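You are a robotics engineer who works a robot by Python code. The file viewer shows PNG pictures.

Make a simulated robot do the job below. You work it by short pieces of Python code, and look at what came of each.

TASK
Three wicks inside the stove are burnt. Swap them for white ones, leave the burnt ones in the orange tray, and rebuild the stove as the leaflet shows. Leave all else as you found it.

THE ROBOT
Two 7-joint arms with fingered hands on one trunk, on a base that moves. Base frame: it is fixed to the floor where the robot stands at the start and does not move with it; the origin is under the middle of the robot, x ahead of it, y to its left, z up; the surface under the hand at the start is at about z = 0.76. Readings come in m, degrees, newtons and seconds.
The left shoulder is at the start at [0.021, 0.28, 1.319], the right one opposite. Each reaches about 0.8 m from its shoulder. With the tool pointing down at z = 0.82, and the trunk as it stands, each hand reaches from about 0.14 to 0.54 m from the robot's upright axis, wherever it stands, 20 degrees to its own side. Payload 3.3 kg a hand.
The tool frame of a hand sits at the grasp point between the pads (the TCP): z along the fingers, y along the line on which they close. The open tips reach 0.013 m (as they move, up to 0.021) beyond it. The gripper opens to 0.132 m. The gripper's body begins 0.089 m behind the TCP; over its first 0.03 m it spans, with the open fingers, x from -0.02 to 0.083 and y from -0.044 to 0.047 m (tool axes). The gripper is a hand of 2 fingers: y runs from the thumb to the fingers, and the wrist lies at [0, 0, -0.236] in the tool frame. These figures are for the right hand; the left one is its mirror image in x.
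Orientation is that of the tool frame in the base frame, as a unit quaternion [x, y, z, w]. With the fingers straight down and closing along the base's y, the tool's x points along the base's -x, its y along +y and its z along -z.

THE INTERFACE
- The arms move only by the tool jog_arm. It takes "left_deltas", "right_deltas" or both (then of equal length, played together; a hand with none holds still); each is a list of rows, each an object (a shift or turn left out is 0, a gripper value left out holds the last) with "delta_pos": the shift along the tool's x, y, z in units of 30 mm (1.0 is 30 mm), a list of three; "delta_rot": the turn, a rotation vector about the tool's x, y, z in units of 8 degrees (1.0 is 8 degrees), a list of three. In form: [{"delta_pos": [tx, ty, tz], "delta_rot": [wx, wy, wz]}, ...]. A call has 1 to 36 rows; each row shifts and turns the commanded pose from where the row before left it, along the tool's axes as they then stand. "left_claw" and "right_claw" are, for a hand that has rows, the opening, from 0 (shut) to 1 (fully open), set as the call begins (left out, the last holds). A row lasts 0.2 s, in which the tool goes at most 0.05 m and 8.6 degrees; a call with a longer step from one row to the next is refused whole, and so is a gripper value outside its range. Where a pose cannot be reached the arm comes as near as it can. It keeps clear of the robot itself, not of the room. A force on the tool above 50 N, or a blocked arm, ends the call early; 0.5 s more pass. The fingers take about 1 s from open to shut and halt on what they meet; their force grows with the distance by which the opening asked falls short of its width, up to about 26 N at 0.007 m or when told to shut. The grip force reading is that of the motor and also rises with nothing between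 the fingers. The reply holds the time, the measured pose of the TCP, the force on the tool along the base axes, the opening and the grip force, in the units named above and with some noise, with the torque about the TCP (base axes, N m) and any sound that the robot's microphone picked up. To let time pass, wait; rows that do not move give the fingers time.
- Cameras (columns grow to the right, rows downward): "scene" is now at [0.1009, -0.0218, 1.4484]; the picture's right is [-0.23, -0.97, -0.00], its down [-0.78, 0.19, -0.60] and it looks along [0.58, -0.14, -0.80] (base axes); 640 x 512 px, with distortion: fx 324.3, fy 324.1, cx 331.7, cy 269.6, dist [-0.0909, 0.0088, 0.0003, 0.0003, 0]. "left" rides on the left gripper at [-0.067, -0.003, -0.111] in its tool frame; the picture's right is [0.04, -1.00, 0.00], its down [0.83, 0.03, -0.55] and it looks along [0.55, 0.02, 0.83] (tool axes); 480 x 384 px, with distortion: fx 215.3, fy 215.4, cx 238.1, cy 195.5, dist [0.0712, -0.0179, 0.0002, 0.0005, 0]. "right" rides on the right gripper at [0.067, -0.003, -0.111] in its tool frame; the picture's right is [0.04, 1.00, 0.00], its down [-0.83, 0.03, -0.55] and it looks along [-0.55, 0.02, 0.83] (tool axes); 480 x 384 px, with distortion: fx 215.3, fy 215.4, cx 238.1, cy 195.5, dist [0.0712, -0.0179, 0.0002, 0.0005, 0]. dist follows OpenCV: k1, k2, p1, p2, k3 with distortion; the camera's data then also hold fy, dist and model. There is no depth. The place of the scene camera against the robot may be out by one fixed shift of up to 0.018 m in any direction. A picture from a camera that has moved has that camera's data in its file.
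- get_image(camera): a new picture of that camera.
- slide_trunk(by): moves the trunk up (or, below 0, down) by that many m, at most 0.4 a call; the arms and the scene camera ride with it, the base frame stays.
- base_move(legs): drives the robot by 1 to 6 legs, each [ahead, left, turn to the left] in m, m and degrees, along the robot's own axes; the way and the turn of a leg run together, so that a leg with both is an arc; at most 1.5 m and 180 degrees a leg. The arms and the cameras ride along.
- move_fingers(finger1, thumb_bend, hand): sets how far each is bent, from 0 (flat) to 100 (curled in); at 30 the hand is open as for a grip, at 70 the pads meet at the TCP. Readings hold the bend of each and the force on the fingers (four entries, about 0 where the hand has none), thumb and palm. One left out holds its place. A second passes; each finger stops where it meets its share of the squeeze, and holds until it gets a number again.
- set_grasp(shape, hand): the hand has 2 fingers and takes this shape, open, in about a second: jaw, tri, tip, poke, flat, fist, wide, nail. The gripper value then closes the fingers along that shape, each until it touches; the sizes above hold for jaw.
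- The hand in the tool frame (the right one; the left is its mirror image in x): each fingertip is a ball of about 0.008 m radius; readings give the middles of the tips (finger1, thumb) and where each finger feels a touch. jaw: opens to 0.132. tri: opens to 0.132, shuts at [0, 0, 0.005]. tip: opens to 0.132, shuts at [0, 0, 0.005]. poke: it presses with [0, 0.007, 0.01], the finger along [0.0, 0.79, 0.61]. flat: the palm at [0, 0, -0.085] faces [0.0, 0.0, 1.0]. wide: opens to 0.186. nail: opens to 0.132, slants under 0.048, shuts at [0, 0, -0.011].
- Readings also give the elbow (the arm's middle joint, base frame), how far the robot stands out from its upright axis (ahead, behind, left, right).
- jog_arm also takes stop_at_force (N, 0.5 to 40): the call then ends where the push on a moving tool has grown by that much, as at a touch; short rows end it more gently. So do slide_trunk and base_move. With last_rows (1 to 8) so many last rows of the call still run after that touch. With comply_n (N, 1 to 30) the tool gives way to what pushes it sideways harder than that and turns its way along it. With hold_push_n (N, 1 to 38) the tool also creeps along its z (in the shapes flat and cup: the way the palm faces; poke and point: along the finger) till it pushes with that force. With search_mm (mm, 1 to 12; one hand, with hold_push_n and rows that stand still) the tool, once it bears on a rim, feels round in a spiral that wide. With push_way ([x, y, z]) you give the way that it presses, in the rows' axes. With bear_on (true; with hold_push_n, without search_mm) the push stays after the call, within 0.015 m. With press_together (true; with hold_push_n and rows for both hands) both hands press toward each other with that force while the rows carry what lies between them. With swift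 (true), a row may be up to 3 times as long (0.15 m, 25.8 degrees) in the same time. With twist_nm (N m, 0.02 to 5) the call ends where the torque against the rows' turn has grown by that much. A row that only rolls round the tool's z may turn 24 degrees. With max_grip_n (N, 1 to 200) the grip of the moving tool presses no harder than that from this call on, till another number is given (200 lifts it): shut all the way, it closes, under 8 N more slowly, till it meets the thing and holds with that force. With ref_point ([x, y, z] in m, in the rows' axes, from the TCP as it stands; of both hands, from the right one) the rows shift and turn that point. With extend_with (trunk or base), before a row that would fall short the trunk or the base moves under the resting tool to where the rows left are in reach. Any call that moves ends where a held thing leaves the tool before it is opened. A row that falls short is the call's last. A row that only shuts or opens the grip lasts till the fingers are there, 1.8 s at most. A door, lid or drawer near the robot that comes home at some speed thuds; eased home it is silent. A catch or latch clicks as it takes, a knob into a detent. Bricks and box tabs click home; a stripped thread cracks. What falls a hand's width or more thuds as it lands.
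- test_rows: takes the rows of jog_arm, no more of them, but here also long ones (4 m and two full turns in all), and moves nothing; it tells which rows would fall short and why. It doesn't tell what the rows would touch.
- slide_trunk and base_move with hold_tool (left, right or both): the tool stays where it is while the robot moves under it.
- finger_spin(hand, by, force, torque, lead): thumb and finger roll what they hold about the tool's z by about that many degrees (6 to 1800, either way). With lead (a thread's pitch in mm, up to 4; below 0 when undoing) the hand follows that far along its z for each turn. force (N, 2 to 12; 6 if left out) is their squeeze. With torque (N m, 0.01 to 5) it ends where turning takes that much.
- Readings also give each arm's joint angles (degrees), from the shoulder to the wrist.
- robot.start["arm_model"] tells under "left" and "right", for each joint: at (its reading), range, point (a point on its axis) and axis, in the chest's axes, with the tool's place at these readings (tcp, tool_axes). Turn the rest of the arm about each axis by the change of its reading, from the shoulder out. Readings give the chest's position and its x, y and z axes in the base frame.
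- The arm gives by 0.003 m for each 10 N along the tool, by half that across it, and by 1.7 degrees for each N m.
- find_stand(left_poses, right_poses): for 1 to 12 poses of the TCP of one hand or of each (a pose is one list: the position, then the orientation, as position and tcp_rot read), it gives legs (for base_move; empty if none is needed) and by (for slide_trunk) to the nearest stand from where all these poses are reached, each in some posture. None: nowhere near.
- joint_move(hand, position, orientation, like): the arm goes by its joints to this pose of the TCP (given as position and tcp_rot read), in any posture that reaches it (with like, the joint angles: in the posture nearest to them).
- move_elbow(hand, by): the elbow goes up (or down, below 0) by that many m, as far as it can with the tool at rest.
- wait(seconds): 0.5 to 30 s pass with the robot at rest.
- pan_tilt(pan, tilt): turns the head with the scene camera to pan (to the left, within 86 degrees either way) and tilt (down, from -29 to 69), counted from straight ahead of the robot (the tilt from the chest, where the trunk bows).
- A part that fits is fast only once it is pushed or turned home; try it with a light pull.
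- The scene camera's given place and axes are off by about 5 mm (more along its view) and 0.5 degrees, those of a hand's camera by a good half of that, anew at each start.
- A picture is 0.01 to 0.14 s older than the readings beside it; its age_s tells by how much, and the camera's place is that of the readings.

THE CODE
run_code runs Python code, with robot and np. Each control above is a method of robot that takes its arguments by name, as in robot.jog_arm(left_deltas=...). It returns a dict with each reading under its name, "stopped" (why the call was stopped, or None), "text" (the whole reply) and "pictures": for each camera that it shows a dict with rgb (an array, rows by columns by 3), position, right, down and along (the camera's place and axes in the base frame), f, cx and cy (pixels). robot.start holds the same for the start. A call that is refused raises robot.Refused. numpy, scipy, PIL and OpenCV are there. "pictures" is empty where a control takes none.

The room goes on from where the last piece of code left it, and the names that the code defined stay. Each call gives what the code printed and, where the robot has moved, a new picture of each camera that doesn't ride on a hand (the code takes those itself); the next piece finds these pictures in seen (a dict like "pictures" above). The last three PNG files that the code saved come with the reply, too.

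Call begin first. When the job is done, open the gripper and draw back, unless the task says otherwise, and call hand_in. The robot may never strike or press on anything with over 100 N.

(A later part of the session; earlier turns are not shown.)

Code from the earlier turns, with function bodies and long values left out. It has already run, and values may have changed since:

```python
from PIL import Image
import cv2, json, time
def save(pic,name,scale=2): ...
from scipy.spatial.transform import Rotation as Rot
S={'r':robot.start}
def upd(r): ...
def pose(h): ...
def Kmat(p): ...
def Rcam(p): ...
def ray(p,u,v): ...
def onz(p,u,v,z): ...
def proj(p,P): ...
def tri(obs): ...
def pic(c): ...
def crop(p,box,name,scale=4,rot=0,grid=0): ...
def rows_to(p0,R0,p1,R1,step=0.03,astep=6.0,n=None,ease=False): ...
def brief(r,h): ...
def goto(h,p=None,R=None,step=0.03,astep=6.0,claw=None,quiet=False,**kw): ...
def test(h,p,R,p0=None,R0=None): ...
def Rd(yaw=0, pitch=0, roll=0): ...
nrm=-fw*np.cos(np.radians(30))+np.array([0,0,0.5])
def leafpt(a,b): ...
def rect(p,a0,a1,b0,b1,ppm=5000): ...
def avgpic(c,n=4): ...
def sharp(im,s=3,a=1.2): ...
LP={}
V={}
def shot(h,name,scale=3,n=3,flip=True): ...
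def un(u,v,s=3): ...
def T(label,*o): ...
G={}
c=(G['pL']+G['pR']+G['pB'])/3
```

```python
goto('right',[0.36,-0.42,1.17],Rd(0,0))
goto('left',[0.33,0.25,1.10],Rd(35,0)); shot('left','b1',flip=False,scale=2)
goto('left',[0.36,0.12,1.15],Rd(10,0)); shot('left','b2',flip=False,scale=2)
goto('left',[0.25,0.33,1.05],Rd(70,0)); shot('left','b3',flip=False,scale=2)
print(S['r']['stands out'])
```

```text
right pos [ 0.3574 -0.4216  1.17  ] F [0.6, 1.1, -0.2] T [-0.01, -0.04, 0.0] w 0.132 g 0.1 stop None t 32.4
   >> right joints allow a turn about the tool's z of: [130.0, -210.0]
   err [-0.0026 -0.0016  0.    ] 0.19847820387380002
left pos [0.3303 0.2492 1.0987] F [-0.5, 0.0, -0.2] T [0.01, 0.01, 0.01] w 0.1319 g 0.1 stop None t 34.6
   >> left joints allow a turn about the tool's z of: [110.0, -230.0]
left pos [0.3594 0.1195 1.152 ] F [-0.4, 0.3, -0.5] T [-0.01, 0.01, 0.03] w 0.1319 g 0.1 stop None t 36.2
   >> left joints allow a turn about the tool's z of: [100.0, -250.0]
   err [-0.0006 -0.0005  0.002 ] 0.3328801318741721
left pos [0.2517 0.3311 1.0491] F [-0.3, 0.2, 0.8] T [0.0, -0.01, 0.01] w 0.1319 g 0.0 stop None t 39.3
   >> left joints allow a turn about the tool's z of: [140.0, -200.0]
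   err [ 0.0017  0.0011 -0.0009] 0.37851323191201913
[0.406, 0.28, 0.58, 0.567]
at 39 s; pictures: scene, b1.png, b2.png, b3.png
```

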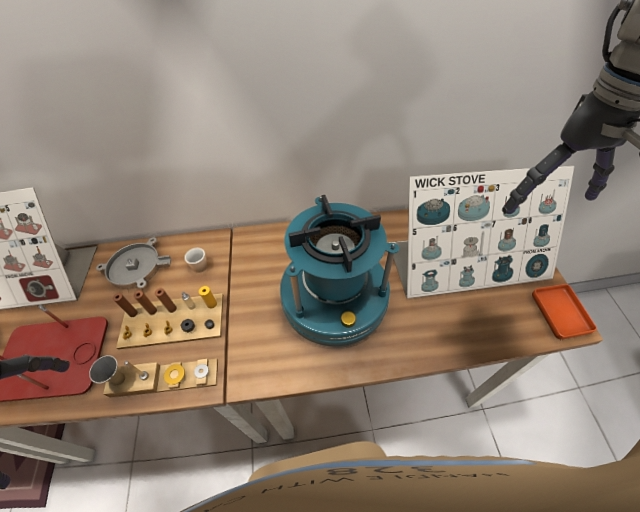

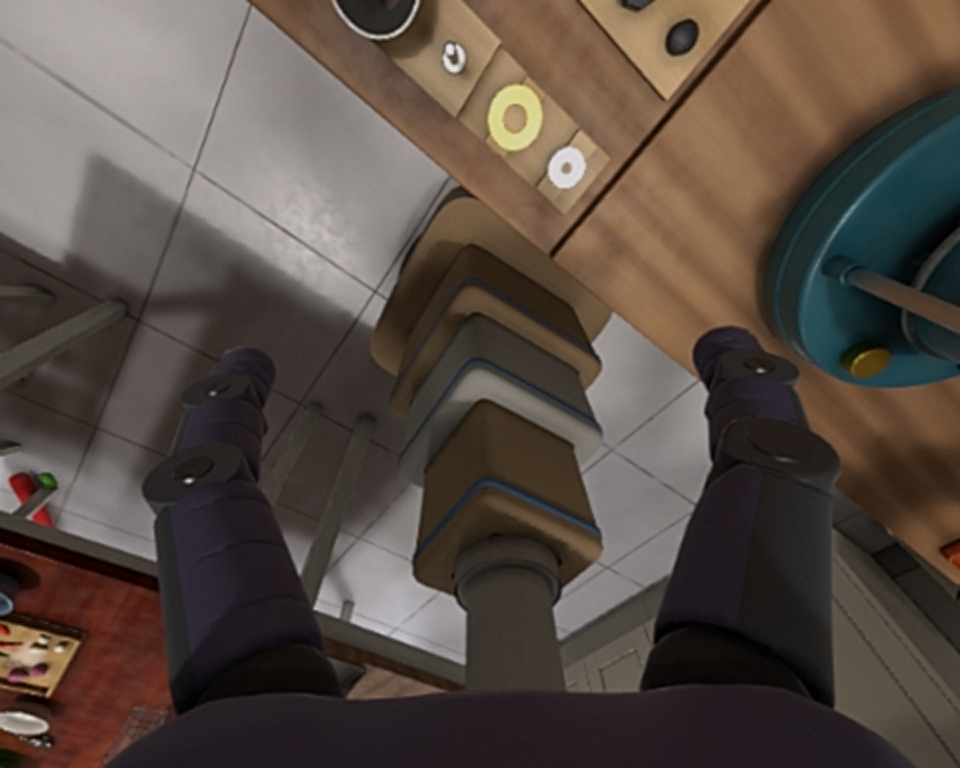

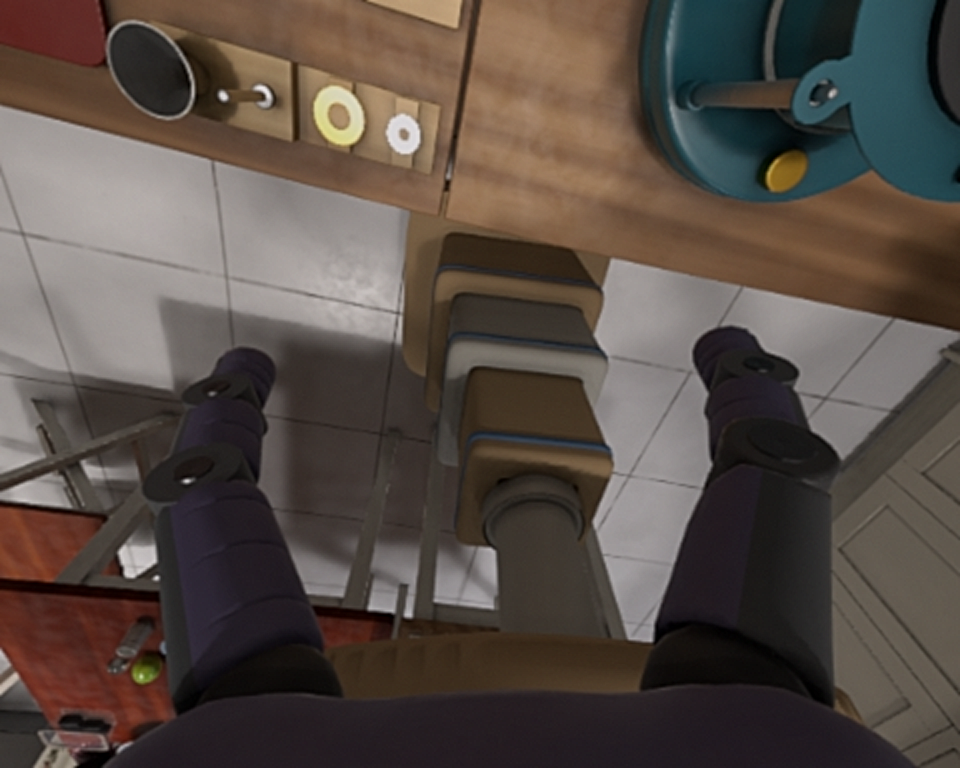

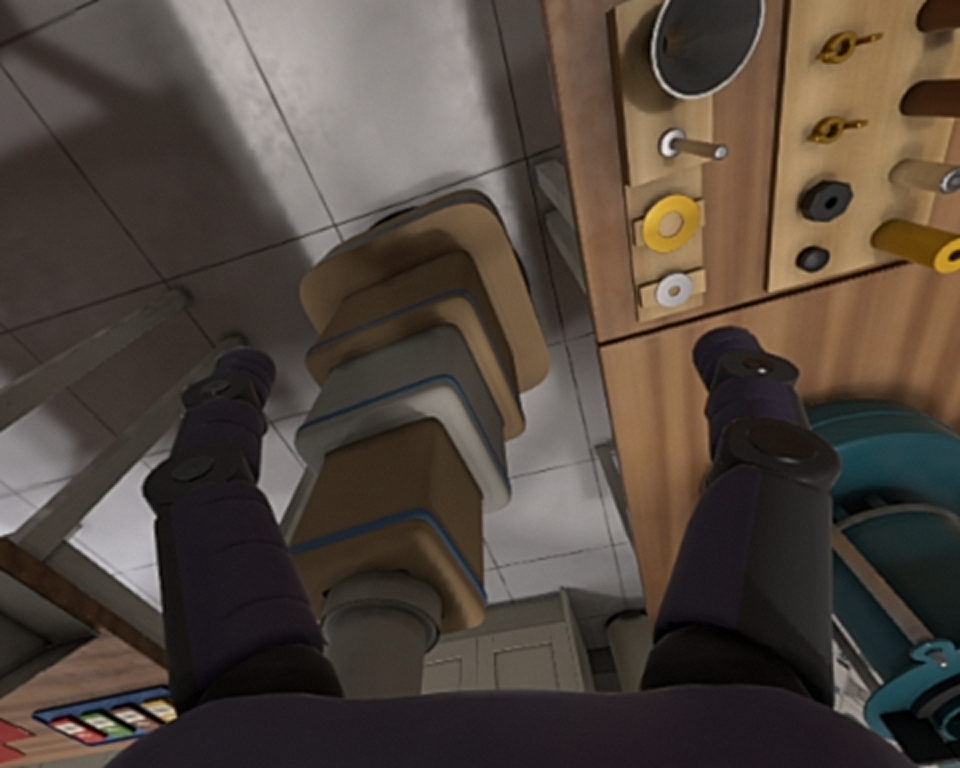

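```python
def T2(label,*o,s=2):
    X,e=tri([(V[n],(u+.5)/s-.5,(v+.5)/s-.5) for n,u,v in o]); print(label,X,np.round(np.array(e)*1000,1)); return X
T2('top sec FL',('b1',485,482),('b2',472,439),('b3',420,515))
T2('top sec FR',('b1',600,533),('b2',611,455),('b3',485,600))
T2('mid sec FL',('b1',475,362),('b2',452,337),('b3',448,378))
T2('low sec FL',('b1',467,283),('b2',440,268),('b3',464,292))
T2('base FL',('b1',462,197),('b3',478,197))
T2('seam front',('b1',553,254),('b2',445,216),('b3',600,343))
for n,u,v in [('b3',535,170),('b3',597,447),('b3',545,215)]: print(onz(V[n],u/2,v/2,0))
p0=robot.start['pictures']['scene']
for u,v in [(262,440),(288,437),(472,405)]: print(onz(p0,u,v,0))
print(robot.find_stand(right_poses=[[0.72,-0.2,0.84,0,1,0,0],[0.51,-0.137,1.15,0,1,0,0],[0.35,-0.45,0.8,0,1,0,0]])['text'])
print(robot.find_stand(right_poses=[[0.72,-0.2,0.84,0,1,0,0],[0.72,-0.13,0.98,0,1,0,0],[0.51,-0.137,0.9,0,1,0,0]])['text'])
```

```text
top sec FL [0.0872 0.0857 0.8534] [1.1 0.7 0.8]
top sec FR [ 0.0868 -0.0898  0.8488] [1.3 3.6 2.7]
mid sec FL [0.124  0.1229 0.6609] [2.2 1.5 0.9]
low sec FL [0.1576 0.1589 0.4562] [4.2 4.  0.2]
base FL [0.207  0.2174 0.0413] [6.1 6.1]
seam front [0.3176 0.1478 0.7484] [1.  1.  0.7]
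[0.3566 0.2156 0.    ]
[ 0.2885 -0.6904  0.    ]
[0.3495 0.1112 0.    ]
[0.3689 0.2078 0.    ]
[0.3571 0.1017 0.    ]
[ 0.2898 -0.6948  0.    ]
legs: [[0.075, -0.075, 0.0], [0.0, 0.0, 60.0]]
by: -0.1
legs: [[0.075, -0.075, 0.0], [0.0, 0.0, 60.0]]
by: 0.0
at 39 s; pictures: scene
```

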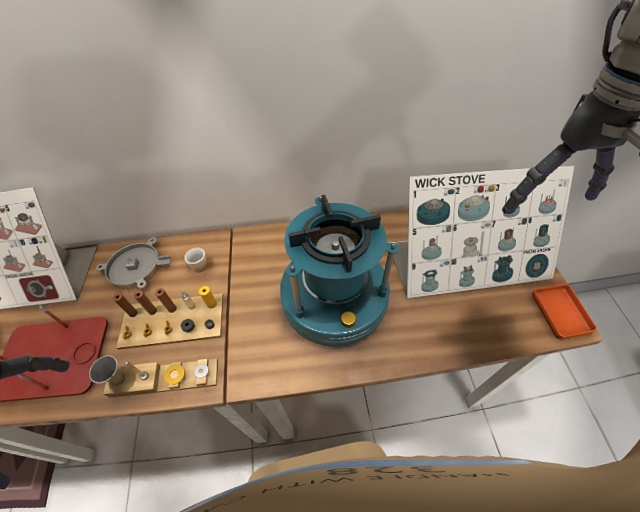

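```python
from scipy.optimize import least_squares
AM=robot.start['arm_model']
def fk(h,q,links=False):
    m=AM[h]; R=np.eye(3); t=np.zeros(3); pts=[]
    for i in range(7):
        a=np.array(m['axis'][i]); a/=np.linalg.norm(a); p=np.array(m['point'][i])
        pts.append(R@p+t)
        Ri=Rot.from_rotvec(a*np.radians(q[i]-m['at'][i])).as_matrix()
        t=R@(p-Ri@p)+t; R=R@Ri
    P=R@np.array(m['tcp'])+t; A=R@np.array(m['tool_axes']).T
    return (P,A,pts) if links else (P,A)
def chest(r=None):
    r=r or S['r']; return np.array(r['chest position']),np.array(r['chest axes']).T
for h in ['left','right']:
    P,A=fk(h,S['r'][h+'_joint angles']); c0,Rc=chest(); print(c0+Rc@P,S['r'][h+'_position'])
def ik(h,p,R,c0,Rc,q0=None,margin=4):
    m=AM[h]; lo=np.array(m['range'])[:,0]+margin; hi=np.array(m['range'])[:,1]-margin
    pl=Rc.T@(np.array(p)-c0); Rl=Rc.T@R.as_matrix()
    q0=np.clip(np.array(q0 if q0 is not None else m['at'],float),lo+.1,hi-.1)
    def f(q):
        P,A=fk(h,q); return np.r_[(P-pl)*100,Rot.from_matrix(A@Rl.T).as_rotvec()*20,(q-q0)*0.0005]
    s=least_squares(f,q0,bounds=(lo,hi),max_nfev=60)
    return s.x,np.linalg.norm(s.fun[:3])*10,np.degrees(np.linalg.norm(s.fun[3:6])/20)
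def stand(x,y,hd,z=1.318): return np.array([x,y,z]),Rot.from_euler('z',hd,degrees=True).as_matrix()
tg={'stoveHi':([0.51,-0.137,1.16],Rd(0)),'stoveLo':([0.51,-0.137,0.9],Rd(0)),'rackV':([0.72,-0.17,0.85],Rd(0)),'rack25':([0.72,-0.17,0.85],Rd(0,25)),'rackHi25':([0.72,-0.17,1.05],Rd(0,25)),'B':([0.36,-0.45,0.79],Rd(0)),'tray':([0.34,-0.69,0.8],Rd(0)),'A':([0.4,0.07,0.8],Rd(0)),'A2':([0.62,0.05,0.8],Rd(0))}
t0=time.time()
for st in [(0.11,-0.1,-5,1.318),(0.11,-0.1,-5,1.22),(0.12,0.0,10,1.25)]:
    print(st)
    for k,(p_,R_) in tg.items():
        o=[]
        for h in ['right','left']:
            q,e,ea=ik(h,p_,R_,*stand(*st)); o.append('%s e=%.0f/%.0f q=%s'%(h,e,ea,np.round(q).astype(int)))
        print('  ',k,*o)
print(time.time()-t0)
```

```text
[0.2476 0.3318 1.0507] [0.2517, 0.3311, 1.0491]
[ 0.3527 -0.4207  1.1706] [0.3564, -0.4211, 1.1689]
(0.11, -0.1, -5, 1.318)
   stoveHi right e=0/0 q=[ 129  -19 -127   64  -58   54   82] left e=2/1 q=[ 129  -19 -125   64  -58   53  -88]
   stoveLo right e=2/1 q=[  78  -19 -103   39  -74    0   54] left e=4/2 q=[  77  -19 -100   38  -75   -3 -117]
   rackV right e=70/21 q=[  74  -19 -143   17  -33   27   62] left e=78/23 q=[  75  -19 -143   21  -30   25 -104]
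   rack25 right e=38/10 q=[  70  -19 -143   20  -27    9   62] left e=52/12 q=[  61  -19  -79   16  -28  -30 -168]
   rackHi25 right e=13/5 q=[  99  -19 -135   35  -45   21   65] left e=23/8 q=[  80  -19  -52   22  -53  -52 -168]
   B right e=0/0 q=[  82   36 -143  100  -33  -15   54] left e=124/33 q=[  29  -19  -79   57  -23  -45 -157]
   tray right e=0/0 q=[  80   61 -143   71  -29   12   15] left e=306/50 q=[  30  -19  -87   60  -13  -30 -153]
   A right e=50/18 q=[ 26 -19 -66  58 -33 -63   7] left e=0/0 q=[  81   14 -137  101  -43  -17  -91]
   A2 right e=104/28 q=[ 46 -19 -61  35 -31 -41  -2] left e=8/3 q=[  68   -8 -143   18  -44   33 -123]
(0.11, -0.1, -5, 1.22)
   stoveHi right e=4/2 q=[ 146  -19 -143   66  -21   74  105] left e=5/3 q=[ 146  -19 -142   66  -21   73  -64]
   stoveLo right e=0/0 q=[ 105  -19 -126   64  -57   30   82] left e=0/0 q=[  95  -19 -108   51  -78   16 -104]
   rackV right e=52/18 q=[  86  -19 -143   22  -39   36   64] left e=60/21 q=[  87  -19 -143   26  -34   34 -100]
   rack25 right e=12/3 q=[ 64 -19 -31  20 -15 -57 -46] left e=30/9 q=[  71  -19  -67   20  -41  -41 -168]
   rackHi25 right e=13/5 q=[ 113  -19 -141   40  -43   34   73] left e=27/11 q=[ 111  -19 -125   39  -55   19 -108]
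   B right e=0/0 q=[  99   44 -141  118  -47  -13   61] left e=104/35 q=[  38  -19  -77   66  -38  -48 -141]
   tray right e=0/0 q=[ 105   73 -143   86  -52    7    8] left e=281/54 q=[  37  -19  -86   67  -18  -31 -144]
   A right e=46/20 q=[ 57 -19 -83  66 -69 -34  65] left e=0/0 q=[  95   18 -130  118  -53  -13  -81]
   A2 right e=80/28 q=[ 57 -19 -62  39 -48 -41  16] left e=0/0 q=[  87   -2 -138   42  -52   31 -119]
(0.12, 0.0, 10, 1.25)
   stoveHi right e=0/0 q=[ 141   20 -119  100  -74   46   84] left e=56/22 q=[ 133  -19 -108   69  -44   42  -79]
   stoveLo right e=0/0 q=[ 106   20 -127  106  -56    7   92] left e=56/22 q=[  77  -19  -89   61  -66  -13 -115]
   rackV right e=13/5 q=[  83    1 -143   21  -51   42   51] left e=138/39 q=[  61  -19  -72   39  -39  -29 -164]
   rack25 right e=0/0 q=[  94   15 -138   68  -38   -4   70] left e=121/27 q=[  60  -19  -82   43  -24  -33 -168]
   rackHi25 right e=0/0 q=[ 121   19 -134   80  -54   11   72] left e=93/30 q=[  84  -19  -78   50  -46  -29 -146]
   B right e=0/0 q=[  96   90 -143  117  -47  -19   29] left e=210/47 q=[  21  -19  -87   70  -15  -42 -168]
   tray right e=0/0 q=[  92   94 -143   62  -42   21  -12] left e=409/59 q=[  16  -19  -91   71   -7  -30 -168]
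   A right e=0/0 q=[  80  -19 -117   73  -65   -2  103] left e=0/0 q=[  89  -17 -130   86  -51    2  -87]
   A2 right e=19/7 q=[  80  -19 -143   31  -43   32   81] left e=39/14 q=[  79  -19 -128   35  -46   17 -122]
10.762415885925293
at 39 s; pictures: none, as the robot has not moved
```

```python
goto('left',[0.2,0.36,1.0],Rd(90,0),quiet=True)
q=shot('left','b4',flip=False,scale=3)
r=upd(robot.pan_tilt(pan=0,tilt=69)); q=shot('scene','b5',scale=2)
for z in [0.05,0.1,0.15,0.2,0.25]:
    print(z,[onz(V['b3'],u/2,v/2,z)[:2] for u,v in [(303,280),(465,192),(495,205),(549,365),(530,392)]],onz(p0,300,455,z)[:2],onz(p0,370,441,z)[:2])
```

```text
0.05 [array([-0.2853,  0.2104]), array([0.1881, 0.2433]), array([0.2432, 0.1904]), array([ 0.2341, -0.2793]), array([ 0.1518, -0.3488])] [0.2733 0.0632] [ 0.2589 -0.2139]
0.1 [array([-0.26  ,  0.2185]), array([0.1921, 0.25  ]), array([0.2446, 0.1995]), array([ 0.236, -0.249]), array([ 0.1574, -0.3154])] [0.2671 0.0601] [ 0.2532 -0.207 ]
0.15 [array([-0.2348,  0.2267]), array([0.1961, 0.2567]), array([0.2461, 0.2086]), array([ 0.2379, -0.2188]), array([ 0.163 , -0.2821])] [0.261  0.0571] [ 0.2476 -0.2001]
0.2 [array([-0.2095,  0.2349]), array([0.2   , 0.2634]), array([0.2476, 0.2176]), array([ 0.2398, -0.1886]), array([ 0.1686, -0.2488])] [0.2548 0.0541] [ 0.2419 -0.1933]
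0.25 [array([-0.1842,  0.2431]), array([0.204 , 0.2701]), array([0.2491, 0.2267]), array([ 0.2417, -0.1584]), array([ 0.1742, -0.2154])] [0.2487 0.051 ] [ 0.2363 -0.1864]
at 41 s; pictures: scene, b4.png, b5.png
```

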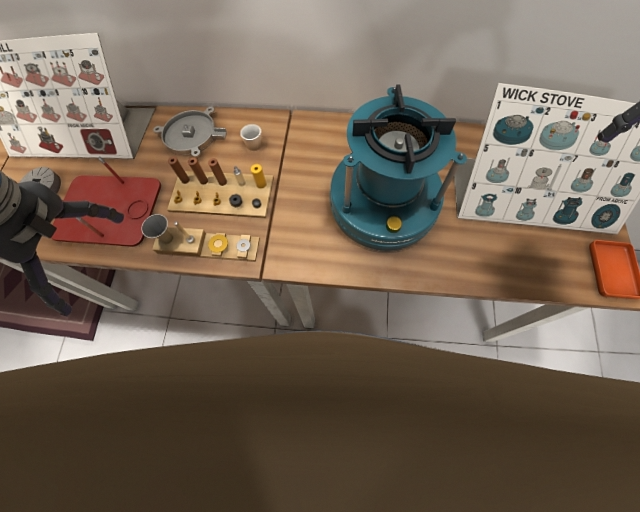

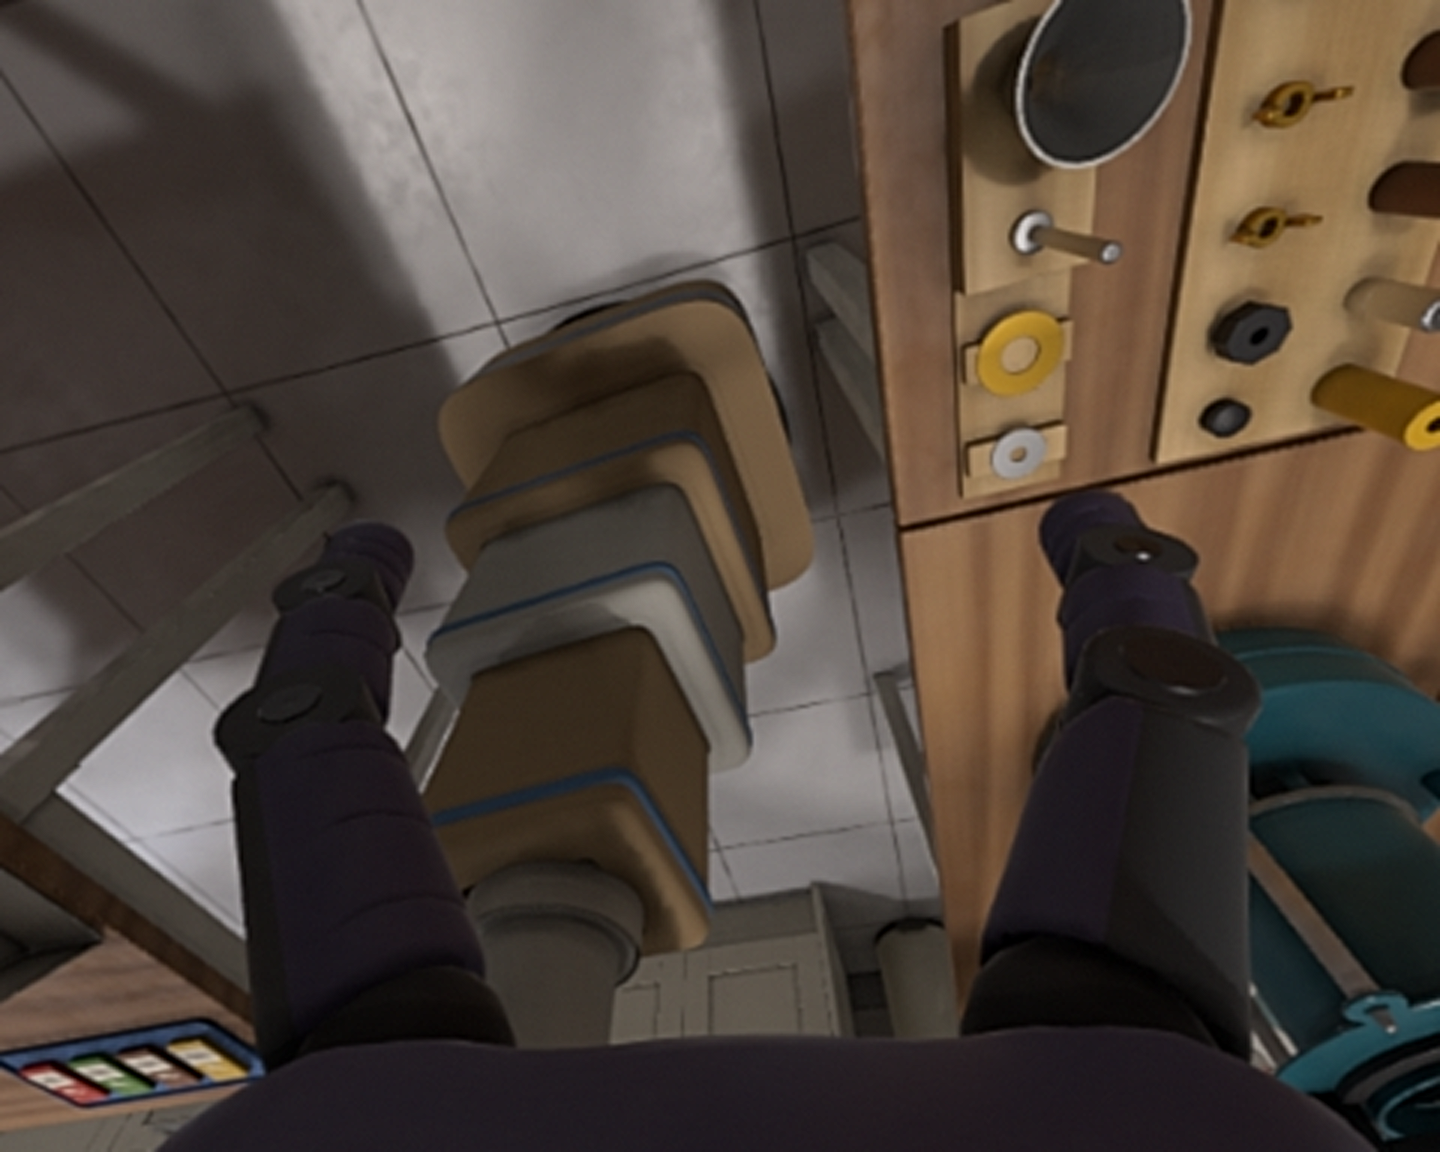

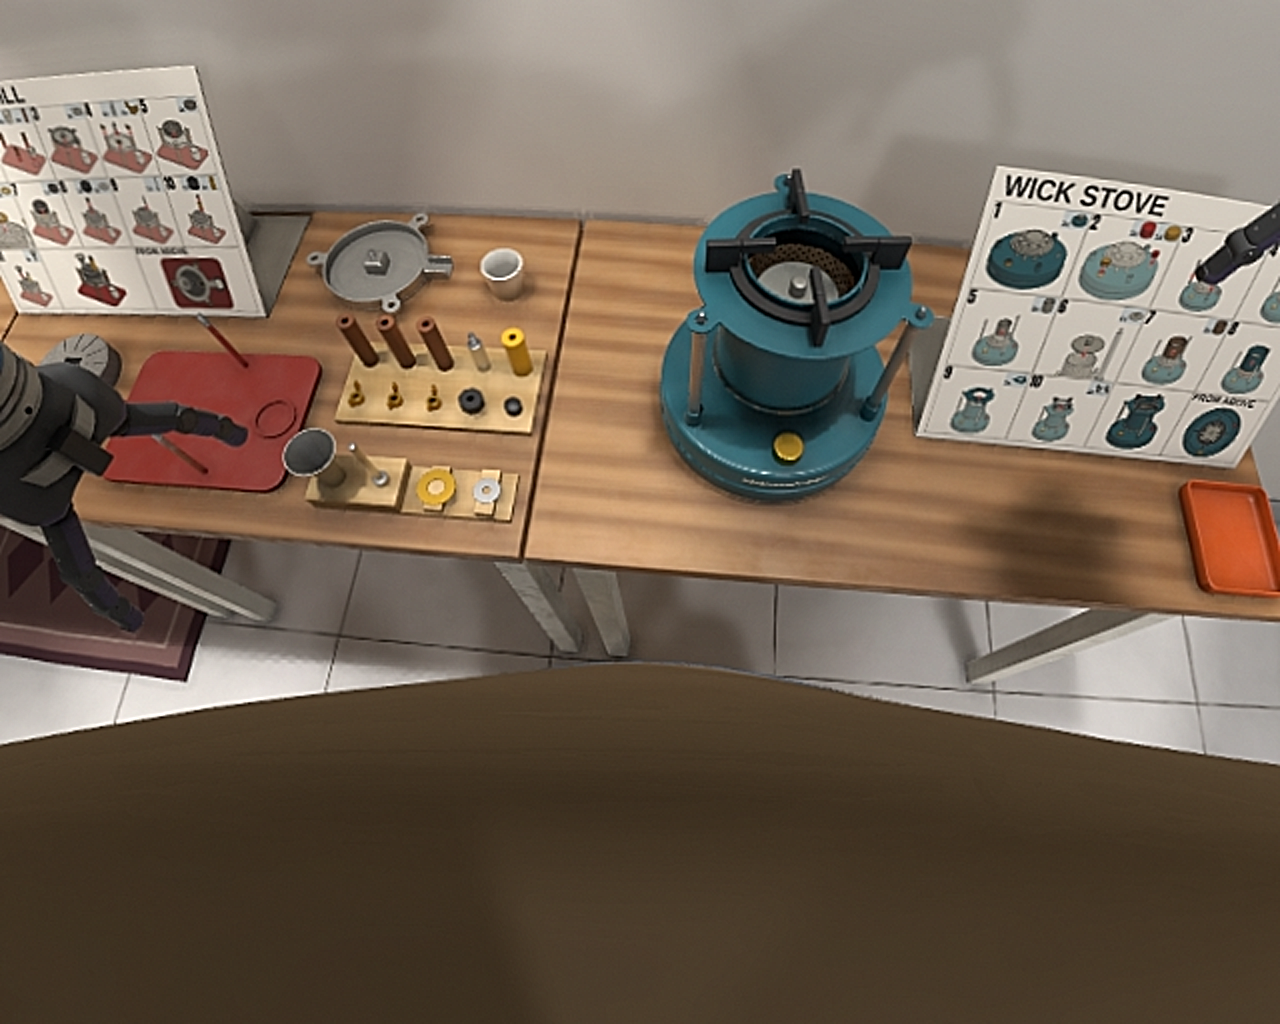

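```python
tg={'stoveHi':([0.51,-0.137,1.16],Rd(0)),'stoveLo':([0.51,-0.137,0.9],Rd(0)),'rackV':([0.72,-0.14,0.85],Rd(0)),'rackHi':([0.72,-0.14,1.05],Rd(0)),'B1':([0.35,-0.35,0.79],Rd(0)),'B2':([0.35,-0.52,0.79],Rd(0)),'tray':([0.34,-0.69,0.8],Rd(0)),'A':([0.4,0.07,0.8],Rd(0)),'A2':([0.62,0.05,0.85],Rd(0)),'A3':([0.74,0.02,0.85],Rd(0))}
for st in [(0.06,-0.04,15,1.28),(0.08,-0.08,25,1.28),(0.06,-0.02,30,1.28)]:
    print(st)
    for k,(p_,R_) in tg.items():
        q,e,ea=ik('right',p_,R_,*stand(*st),q0=[100,20,-125,90,-55,10,80]); print('  ',k,'e=%.0f/%.0f q=%s'%(e,ea,np.round(q).astype(int)))
```

```text
(0.06, -0.04, 15, 1.28)
   stoveHi e=0/0 q=[ 131   17 -119   86  -79   40   77]
   stoveLo e=0/0 q=[  98   18 -126   88  -57    9   85]
   rackV e=35/12 q=[  79    1 -143   17  -41   38   61]
   rackHi e=25/11 q=[ 103    1 -143   26  -61   49   53]
   B1 e=0/0 q=[  84   58 -142  119  -37  -27   64]
   B2 e=0/0 q=[  87   88 -141  102  -36  -10   24]
   tray e=0/0 q=[  78   89 -143   66  -28   22    5]
   A e=1/1 q=[ 46 -19 -42  37 -68 -70  35]
   A2 e=34/12 q=[  79  -19 -143   19  -44   34   78]
   A3 e=73/22 q=[  78  -11 -143   15  -33   31   74]
(0.08, -0.08, 25, 1.28)
   stoveHi e=0/0 q=[ 134   27 -114  102  -80   37   95]
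   stoveLo e=0/0 q=[  99   26 -125  102  -58    2   99]
   rackV e=13/5 q=[  79    6 -143   19  -47   41   63]
   rackHi e=9/4 q=[ 105    7 -143   29  -70   50   51]
   B1 e=0/0 q=[  76   63 -143  129  -33  -41   72]
   B2 e=0/0 q=[  73  101 -140  115  -25  -19   25]
   tray e=0/0 q=[  64  105 -142   83  -14   13   10]
   A e=0/0 q=[  72  -19 -114   47  -66   -1   95]
   A2 e=20/7 q=[  79  -15 -143   20  -48   37   83]
   A3 e=50/17 q=[  78   -6 -143   16  -37   34   78]
(0.06, -0.02, 30, 1.28)
   stoveHi e=0/0 q=[ 145   42 -126  113  -80   37   91]
   stoveLo e=0/0 q=[ 103   44 -131  112  -57   -2   94]
   rackV e=6/2 q=[  78   17 -143   19  -48   45   56]
   rackHi e=4/2 q=[ 105   19 -143   29  -77   48   39]
   B1 e=0/0 q=[  73   86 -143  126  -25  -34   48]
   B2 e=0/0 q=[  65  106 -140  103  -16   -5   19]
   tray e=0/0 q=[ 120  121 -143   39  -61   10  -43]
   A e=0/0 q=[  80    0 -122   80  -57   -4  111]
   A2 e=3/1 q=[  80   -5 -143   21  -52   41   77]
   A3 e=34/12 q=[  78    4 -143   17  -41   38   72]
at 41 s; pictures: none, as the robot has not moved
```

```python
def Rl(yaw=0,pitch=0,roll=0): return Rd(yaw,pitch,roll)*Rot.from_euler('z',180,degrees=True)
r=upd(robot.pan_tilt(pan=-15,tilt=53))
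goto('left',[0.33,0.25,1.08],Rl(-80,10))
test('left',[0.44,0.06,1.03],Rl(-70,45))
goto('left',[0.44,0.06,1.03],Rl(-70,45)); shot('left','l1')
goto('left',[0.46,0.03,1.09],Rl(-70,20)); shot('left','l2')
```

```text
left pos [0.3288 0.2513 1.0801] F [0.2, -0.1, -0.1] T [-0.02, 0.02, 0.01] w 0.1319 g 0.0 stop None t 43.9
   >> left joints allow a turn about the tool's z of: [170.0, -170.0]
every row is in reach
left fingertips at the last pose, as now bent (base frame): [[0.374, 0.032, 1.026], [0.514, 0.083, 1.027]]
left pos [0.4407 0.0592 1.0298] F [-0.1, 0.4, 0.0] T [-0.01, -0.07, 0.02] w 0.1319 g 0.1 stop None t 46.1
   >> left joints allow a turn about the tool's z of: [180.0, -190.0]
left pos [0.4622 0.0313 1.09  ] F [-0.1, 0.3, 0.6] T [-0.03, 0.0, 0.01] w 0.1319 g 0.0 stop None t 47.7
   >> left joints allow a turn about the tool's z of: [200.0, -180.0]
   err [0.0022 0.0013 0.    ] 0.18030225910296338
at 48 s; pictures: scene, l1.png, l2.png
```

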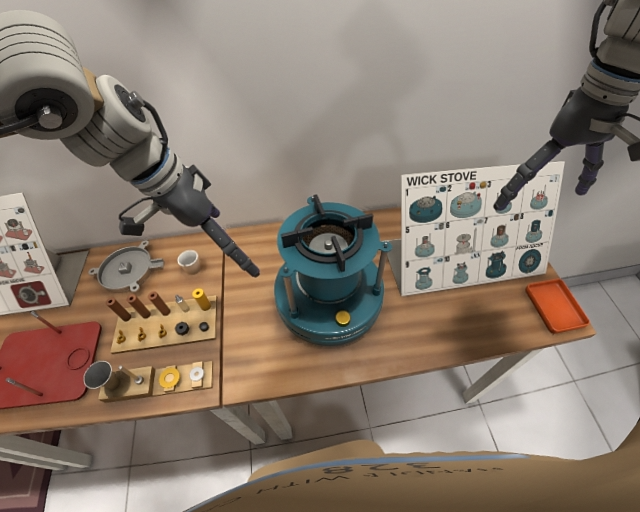

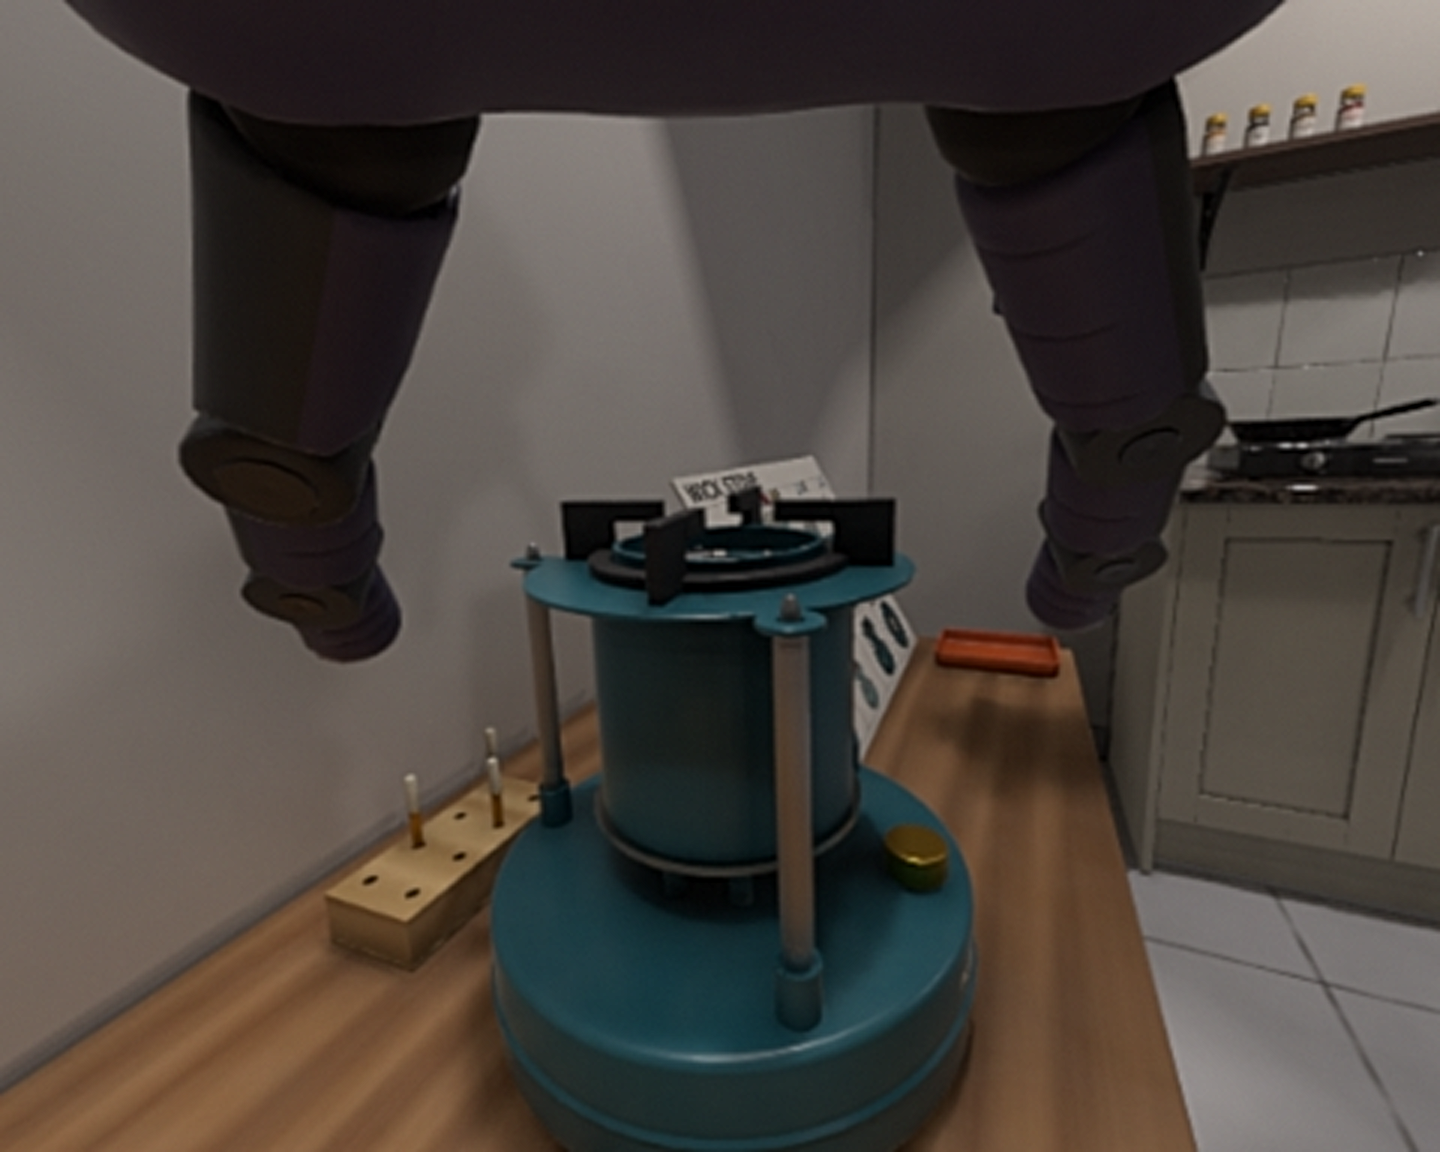

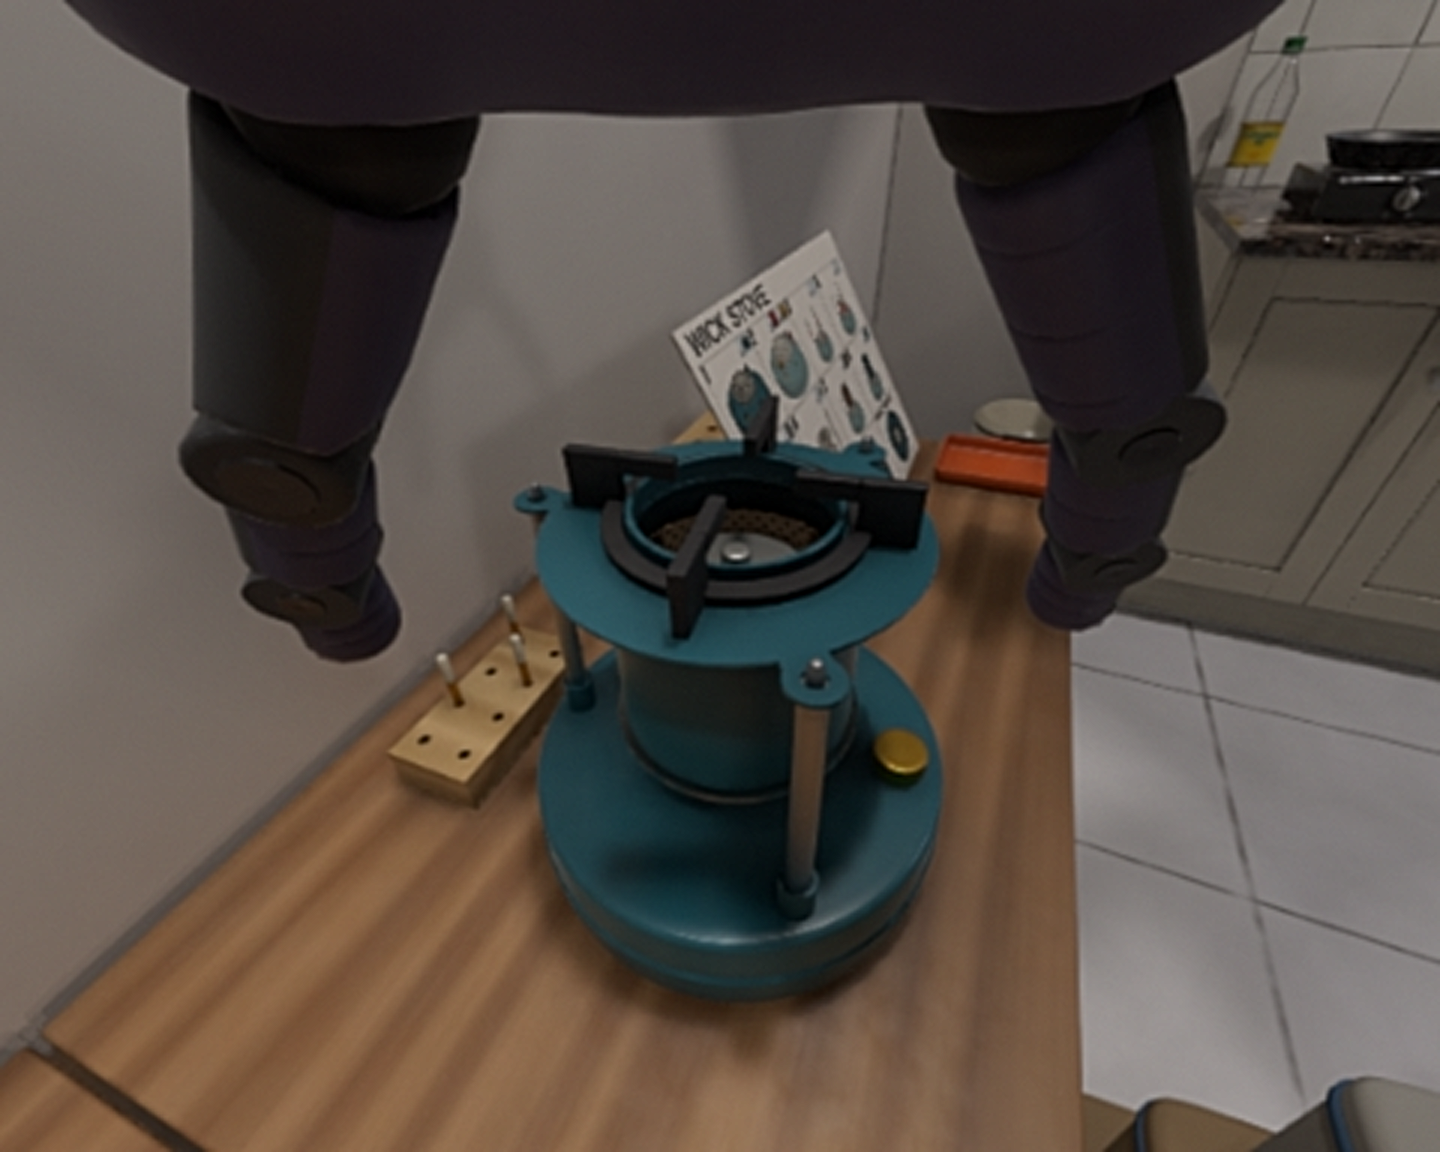

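```python
def circ(c,r,z,n=120,a0=0,a1=360):
    a=np.radians(np.linspace(a0,a1,n)); return np.c_[c[0]+r*np.cos(a),c[1]+r*np.sin(a),np.full(n,z)]
def view(q,box=None,s=3,curves=(),pts=(),name=None,flip=True,gamma=1.0,sh=0.8,ticks=True):
    # box in displayed (flipped) 1x pixel coords
    im=q['rgb']; H,W=im.shape[:2]
    if flip: im=np.rot90(im,2)
    if box is None: box=(0,0,W,H)
    box=[int(b) for b in box]; box=[max(0,box[0]),max(0,box[1]),min(W,box[2]),min(H,box[3])]
    im=np.ascontiguousarray(im[box[1]:box[3],box[0]:box[2]])
    im=cv2.resize(im,None,fx=s,fy=s,interpolation=cv2.INTER_CUBIC); im=sharp(im,s,sh)
    if gamma!=1: im=(255*(im/255.)**gamma).astype(np.uint8)
    def tp(P):
        uv=proj(q,P)
        if flip: uv=np.array([W-1,H-1])-uv
        return (uv-box[:2]+0.5)*s-0.5
    cols=[(255,0,0),(0,255,0),(255,255,0),(255,0,255),(0,255,255),(255,128,0),(128,128,255)]
    for i,cv in enumerate(curves):
        cv2.polylines(im,[np.round(tp(cv)*16).astype(np.int32)],False,cols[i%7],1,cv2.LINE_AA,4)
    for i,P in enumerate(pts):
        u=tp(P)[0]; cv2.drawMarker(im,(int(round(u[0])),int(round(u[1]))),cols[i%7],cv2.MARKER_CROSS,10,1)
    if name:
        Image.fromarray(im).save(name+'.png'); VW[name]=(q,box,s,flip)
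    return im
VW={}
def px(name,u,v):
    q,box,s,flip=VW[name]; H,W=q['rgb'].shape[:2]
    x=(u+.5)/s-.5+box[0]; y=(v+.5)/s-.5+box[1]
    if flip: x,y=W-1-x,H-1-y
    return q,x,y
def around(q,P,w,h=None,flip=True):
    h=h or w; u=proj(q,P)[0]; H,W=q['rgb'].shape[:2]
    if flip: u=np.array([W-1,H-1])-u
    return (u[0]-w/2,u[1]-h/2,u[0]+w/2,u[1]+h/2)
T('L postL',('l1',790,596),('l2',816,661))
T('L postB',('l1',532,545),('l2',535,487))
T('L finF top out',('l1',895,500),('l2',927,484))
T('L finF bot out',('l1',893,565),('l2',918,548))
T('L finB top out',('l1',562,502),('l2',564,447))
T('L finB bot out',('l1',566,558),('l2',573,506))
T('L finL top out',('l1',655,523),('l2',679,572))
T('L finL bot out',('l1',657,603),('l2',682,638))
T('L finB in top',('l1',664,501),('l2',677,455))
T('L finB in bot',('l1',664,520),('l2',677,477))
T('wick1',('l1',410,777),('l2',441,657))
T('wick2',('l1',493,760),('l2',515,638))
T('wick3',('l1',490,731),('l2',507,598))
T('hole1',('l1',418,845),('l2',459,703))
T('hole2',('l1',498,825),('l2',527,683))
T('rack c',('l1',409,921),('l2',467,781))
T('rack cb',('l1',414,968),('l2',476,806))
T('post sock',('l1',799,1018),('l2',795,908))
T('yellow',('l1',917,845),('l2',902,750))
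```

```text
L postL [ 0.4508 -0.044   1.0025] [0.1 0.1]
L postB [ 0.6166 -0.128   1.0022] [0.1 0.1]
L finF top out [ 0.4219 -0.1437  1.0262] [0.1 0.1]
L finF bot out [ 0.4211 -0.137   0.996 ] [0.5 0.5]
L finB top out [ 0.5978 -0.1321  1.0259] [0. 0.]
L finB bot out [ 0.5941 -0.1254  0.9961] [0.2 0.2]
L finL top out [ 0.5049 -0.0495  1.0274] [0.1 0.1]
L finL bot out [ 0.5048 -0.0476  0.9961] [0.3 0.3]
L finB in top [ 0.5404 -0.14    1.0259] [0.2 0.2]
L finB in bot [ 0.5391 -0.1355  1.0164] [0.1 0.1]
wick1 [ 0.7254 -0.1302  0.8456] [0.3 0.3]
wick2 [ 0.6863 -0.1619  0.8456] [0.3 0.3]
wick3 [ 0.7199 -0.2022  0.8437] [0.1 0.1]
hole1 [ 0.7264 -0.1313  0.7959] [0.1 0.1]
hole2 [ 0.6885 -0.1636  0.7957] [0.1 0.1]
rack c [ 0.6794 -0.0753  0.7953] [0. 0.]
rack cb [ 0.6823 -0.0772  0.7629] [0.2 0.2]
post sock [ 0.4493 -0.0406  0.832 ] [0.1 0.1]
yellow [ 0.4075 -0.1419  0.8472] [0.4 0.4]
at 48 s; pictures: none, as the robot has not moved
```

```python
goto('left',[0.33,0.25,1.10],Rl(-80,10),quiet=True)
tg={'stoveHi':([0.51,-0.137,1.15],Rd(0)),'rack15':([0.725,-0.13,0.84],Rd(0,15)),'rackHi':([0.70,-0.13,1.03],Rd(0,15)),'B1':([0.36,-0.31,0.78],Rd(0)),'B1h':([0.36,-0.31,1.05],Rd(0)),'B2':([0.33,-0.5,0.77],Rd(0)),'B2h':([0.33,-0.5,1.05],Rd(0)),'tray':([0.34,-0.68,0.8],Rd(0)),'A':([0.39,0.05,0.86],Rd(0)),'Ah':([0.39,0.05,1.15],Rd(0)),'A2':([0.51,0.08,0.84],Rd(0)),'C':([0.62,0.04,0.85],Rd(0)),'Ch':([0.62,0.04,1.1],Rd(0))}
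for st in [(0.06,-0.03,25,1.28),(0.09,-0.08,32,1.28),(0.04,0.04,20,1.28),(0.05,0.0,32,1.28)]:
    o=[]
    for k,(p_,R_) in tg.items():
        q,e,ea=ik('right',p_,R_,*stand(*st),q0=[100,30,-125,90,-55,10,80],margin=2); o.append('%s:%.0f/%.0f'%(k,e,ea))
    print(st,*o)
```

```text
(0.06, -0.03, 25, 1.28) stoveHi:0/0 rack15:0/0 rackHi:0/0 B1:0/0 B1h:31/10 B2:0/0 B2h:0/0 tray:0/0 A:0/0 Ah:0/0 A2:0/0 C:11/4 Ch:7/3
(0.09, -0.08, 32, 1.28) stoveHi:0/0 rack15:0/0 rackHi:0/0 B1:0/0 B1h:56/18 B2:0/0 B2h:18/6 tray:0/0 A:0/0 Ah:0/0 A2:0/0 C:2/1 Ch:1/0
(0.04, 0.04, 20, 1.28) stoveHi:0/0 rack15:6/2 rackHi:0/0 B1:0/0 B1h:36/7 B2:0/0 B2h:0/0 tray:0/0 A:0/0 Ah:0/0 A2:0/0 C:12/5 Ch:9/4
(0.05, 0.0, 32, 1.28) stoveHi:0/0 rack15:0/0 rackHi:0/0 B1:0/0 B1h:66/17 B2:0/0 B2h:5/2 tray:2/1 A:0/0 Ah:0/0 A2:0/0 C:0/0 Ch:0/0
at 50 s; pictures: scene
```

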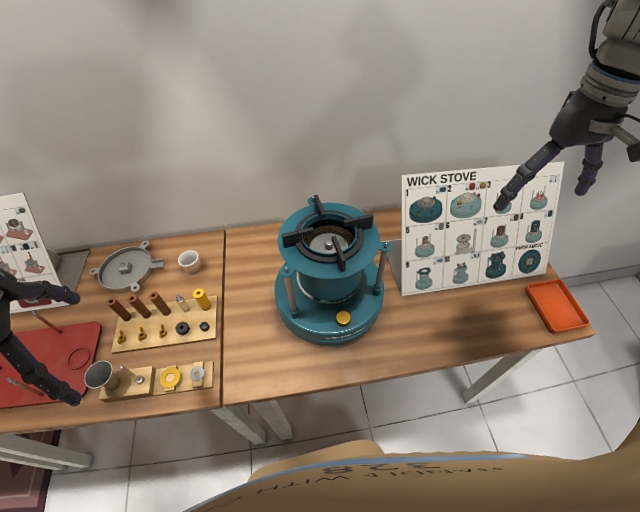

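```python
r=upd(robot.base_move(legs=[[0,-0.025,0],[0,0,24]])); print(r['stopped'],r['robot x, y, heading'])
x,y,hd=r['robot x, y, heading']
d=Rot.from_euler('z',-hd,degrees=True).apply([0.055-x,-0.025-y,0])
r=upd(robot.base_move(legs=[[d[0],d[1],0]]),); print(r['text'])
r=upd(robot.pan_tilt(pan=-38,tilt=53))
```

```text
None [-0.0014, -0.0243, 24.0]
clock: 53.7
left_position: [0.254, 0.3332, 1.1025]
left_tcp_rot: [0.881, -0.465, 0.078, 0.042]
left_force: [-0.1, -0.6, 0.0]
left_ft_torque: [-0.01, -0.02, -0.01]
left_gripper_width: 0.1319
left_grasp_force: 0.0
left_shape: jaw
left_bend: [30.0, 30.0]
left_finger forces: [0.1, 0.0, 0.0, 0.1, 0.0, 0.1]
left_fingertips: [[0.0004, 0.0734, 0.004], [0.0003, -0.0756, 0.006]]
left_joint angles: [125.5, 46.9, -117.2, 126.8, -64.8, 18.5, 0.3]
left_elbow: [0.0509, 0.4923, 1.4377]
right_position: [0.5522, -0.2672, 1.1696]
right_tcp_rot: [-0.206, 0.978, 0.0, -0.001]
right_force: [-0.2, 0.2, -0.1]
right_ft_torque: [0.02, -0.03, -0.01]
right_gripper_width: 0.132
right_grasp_force: 0.1
right_shape: jaw
right_bend: [30.0, 30.0]
right_finger forces: [0.0, 0.0, 0.1, 0.0, 0.0, 0.1]
right_fingertips: [[-0.0002, 0.0737, 0.0048], [-0.0004, -0.0742, 0.0051]]
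right_joint angles: [145.6, 49.7, -138.8, 102.5, -81.2, 31.0, 40.5]
right_elbow: [0.3943, -0.4125, 1.4793]
trunk travel left (down, up): [-0.605, 0.155]
robot x, y, heading: [0.0552, -0.0264, 23.6]
stands out: [0.412, 0.303, 0.545, 0.567]
chest position: [0.0605, -0.0254, 1.3233]
chest axes: [[0.9138, 0.4062, -0.0074], [-0.4062, 0.9138, 0.0004], [0.0069, 0.0026, 1.0]]
head pan, tilt: [-14.9, 53.0]
at 55 s; pictures: scene
```

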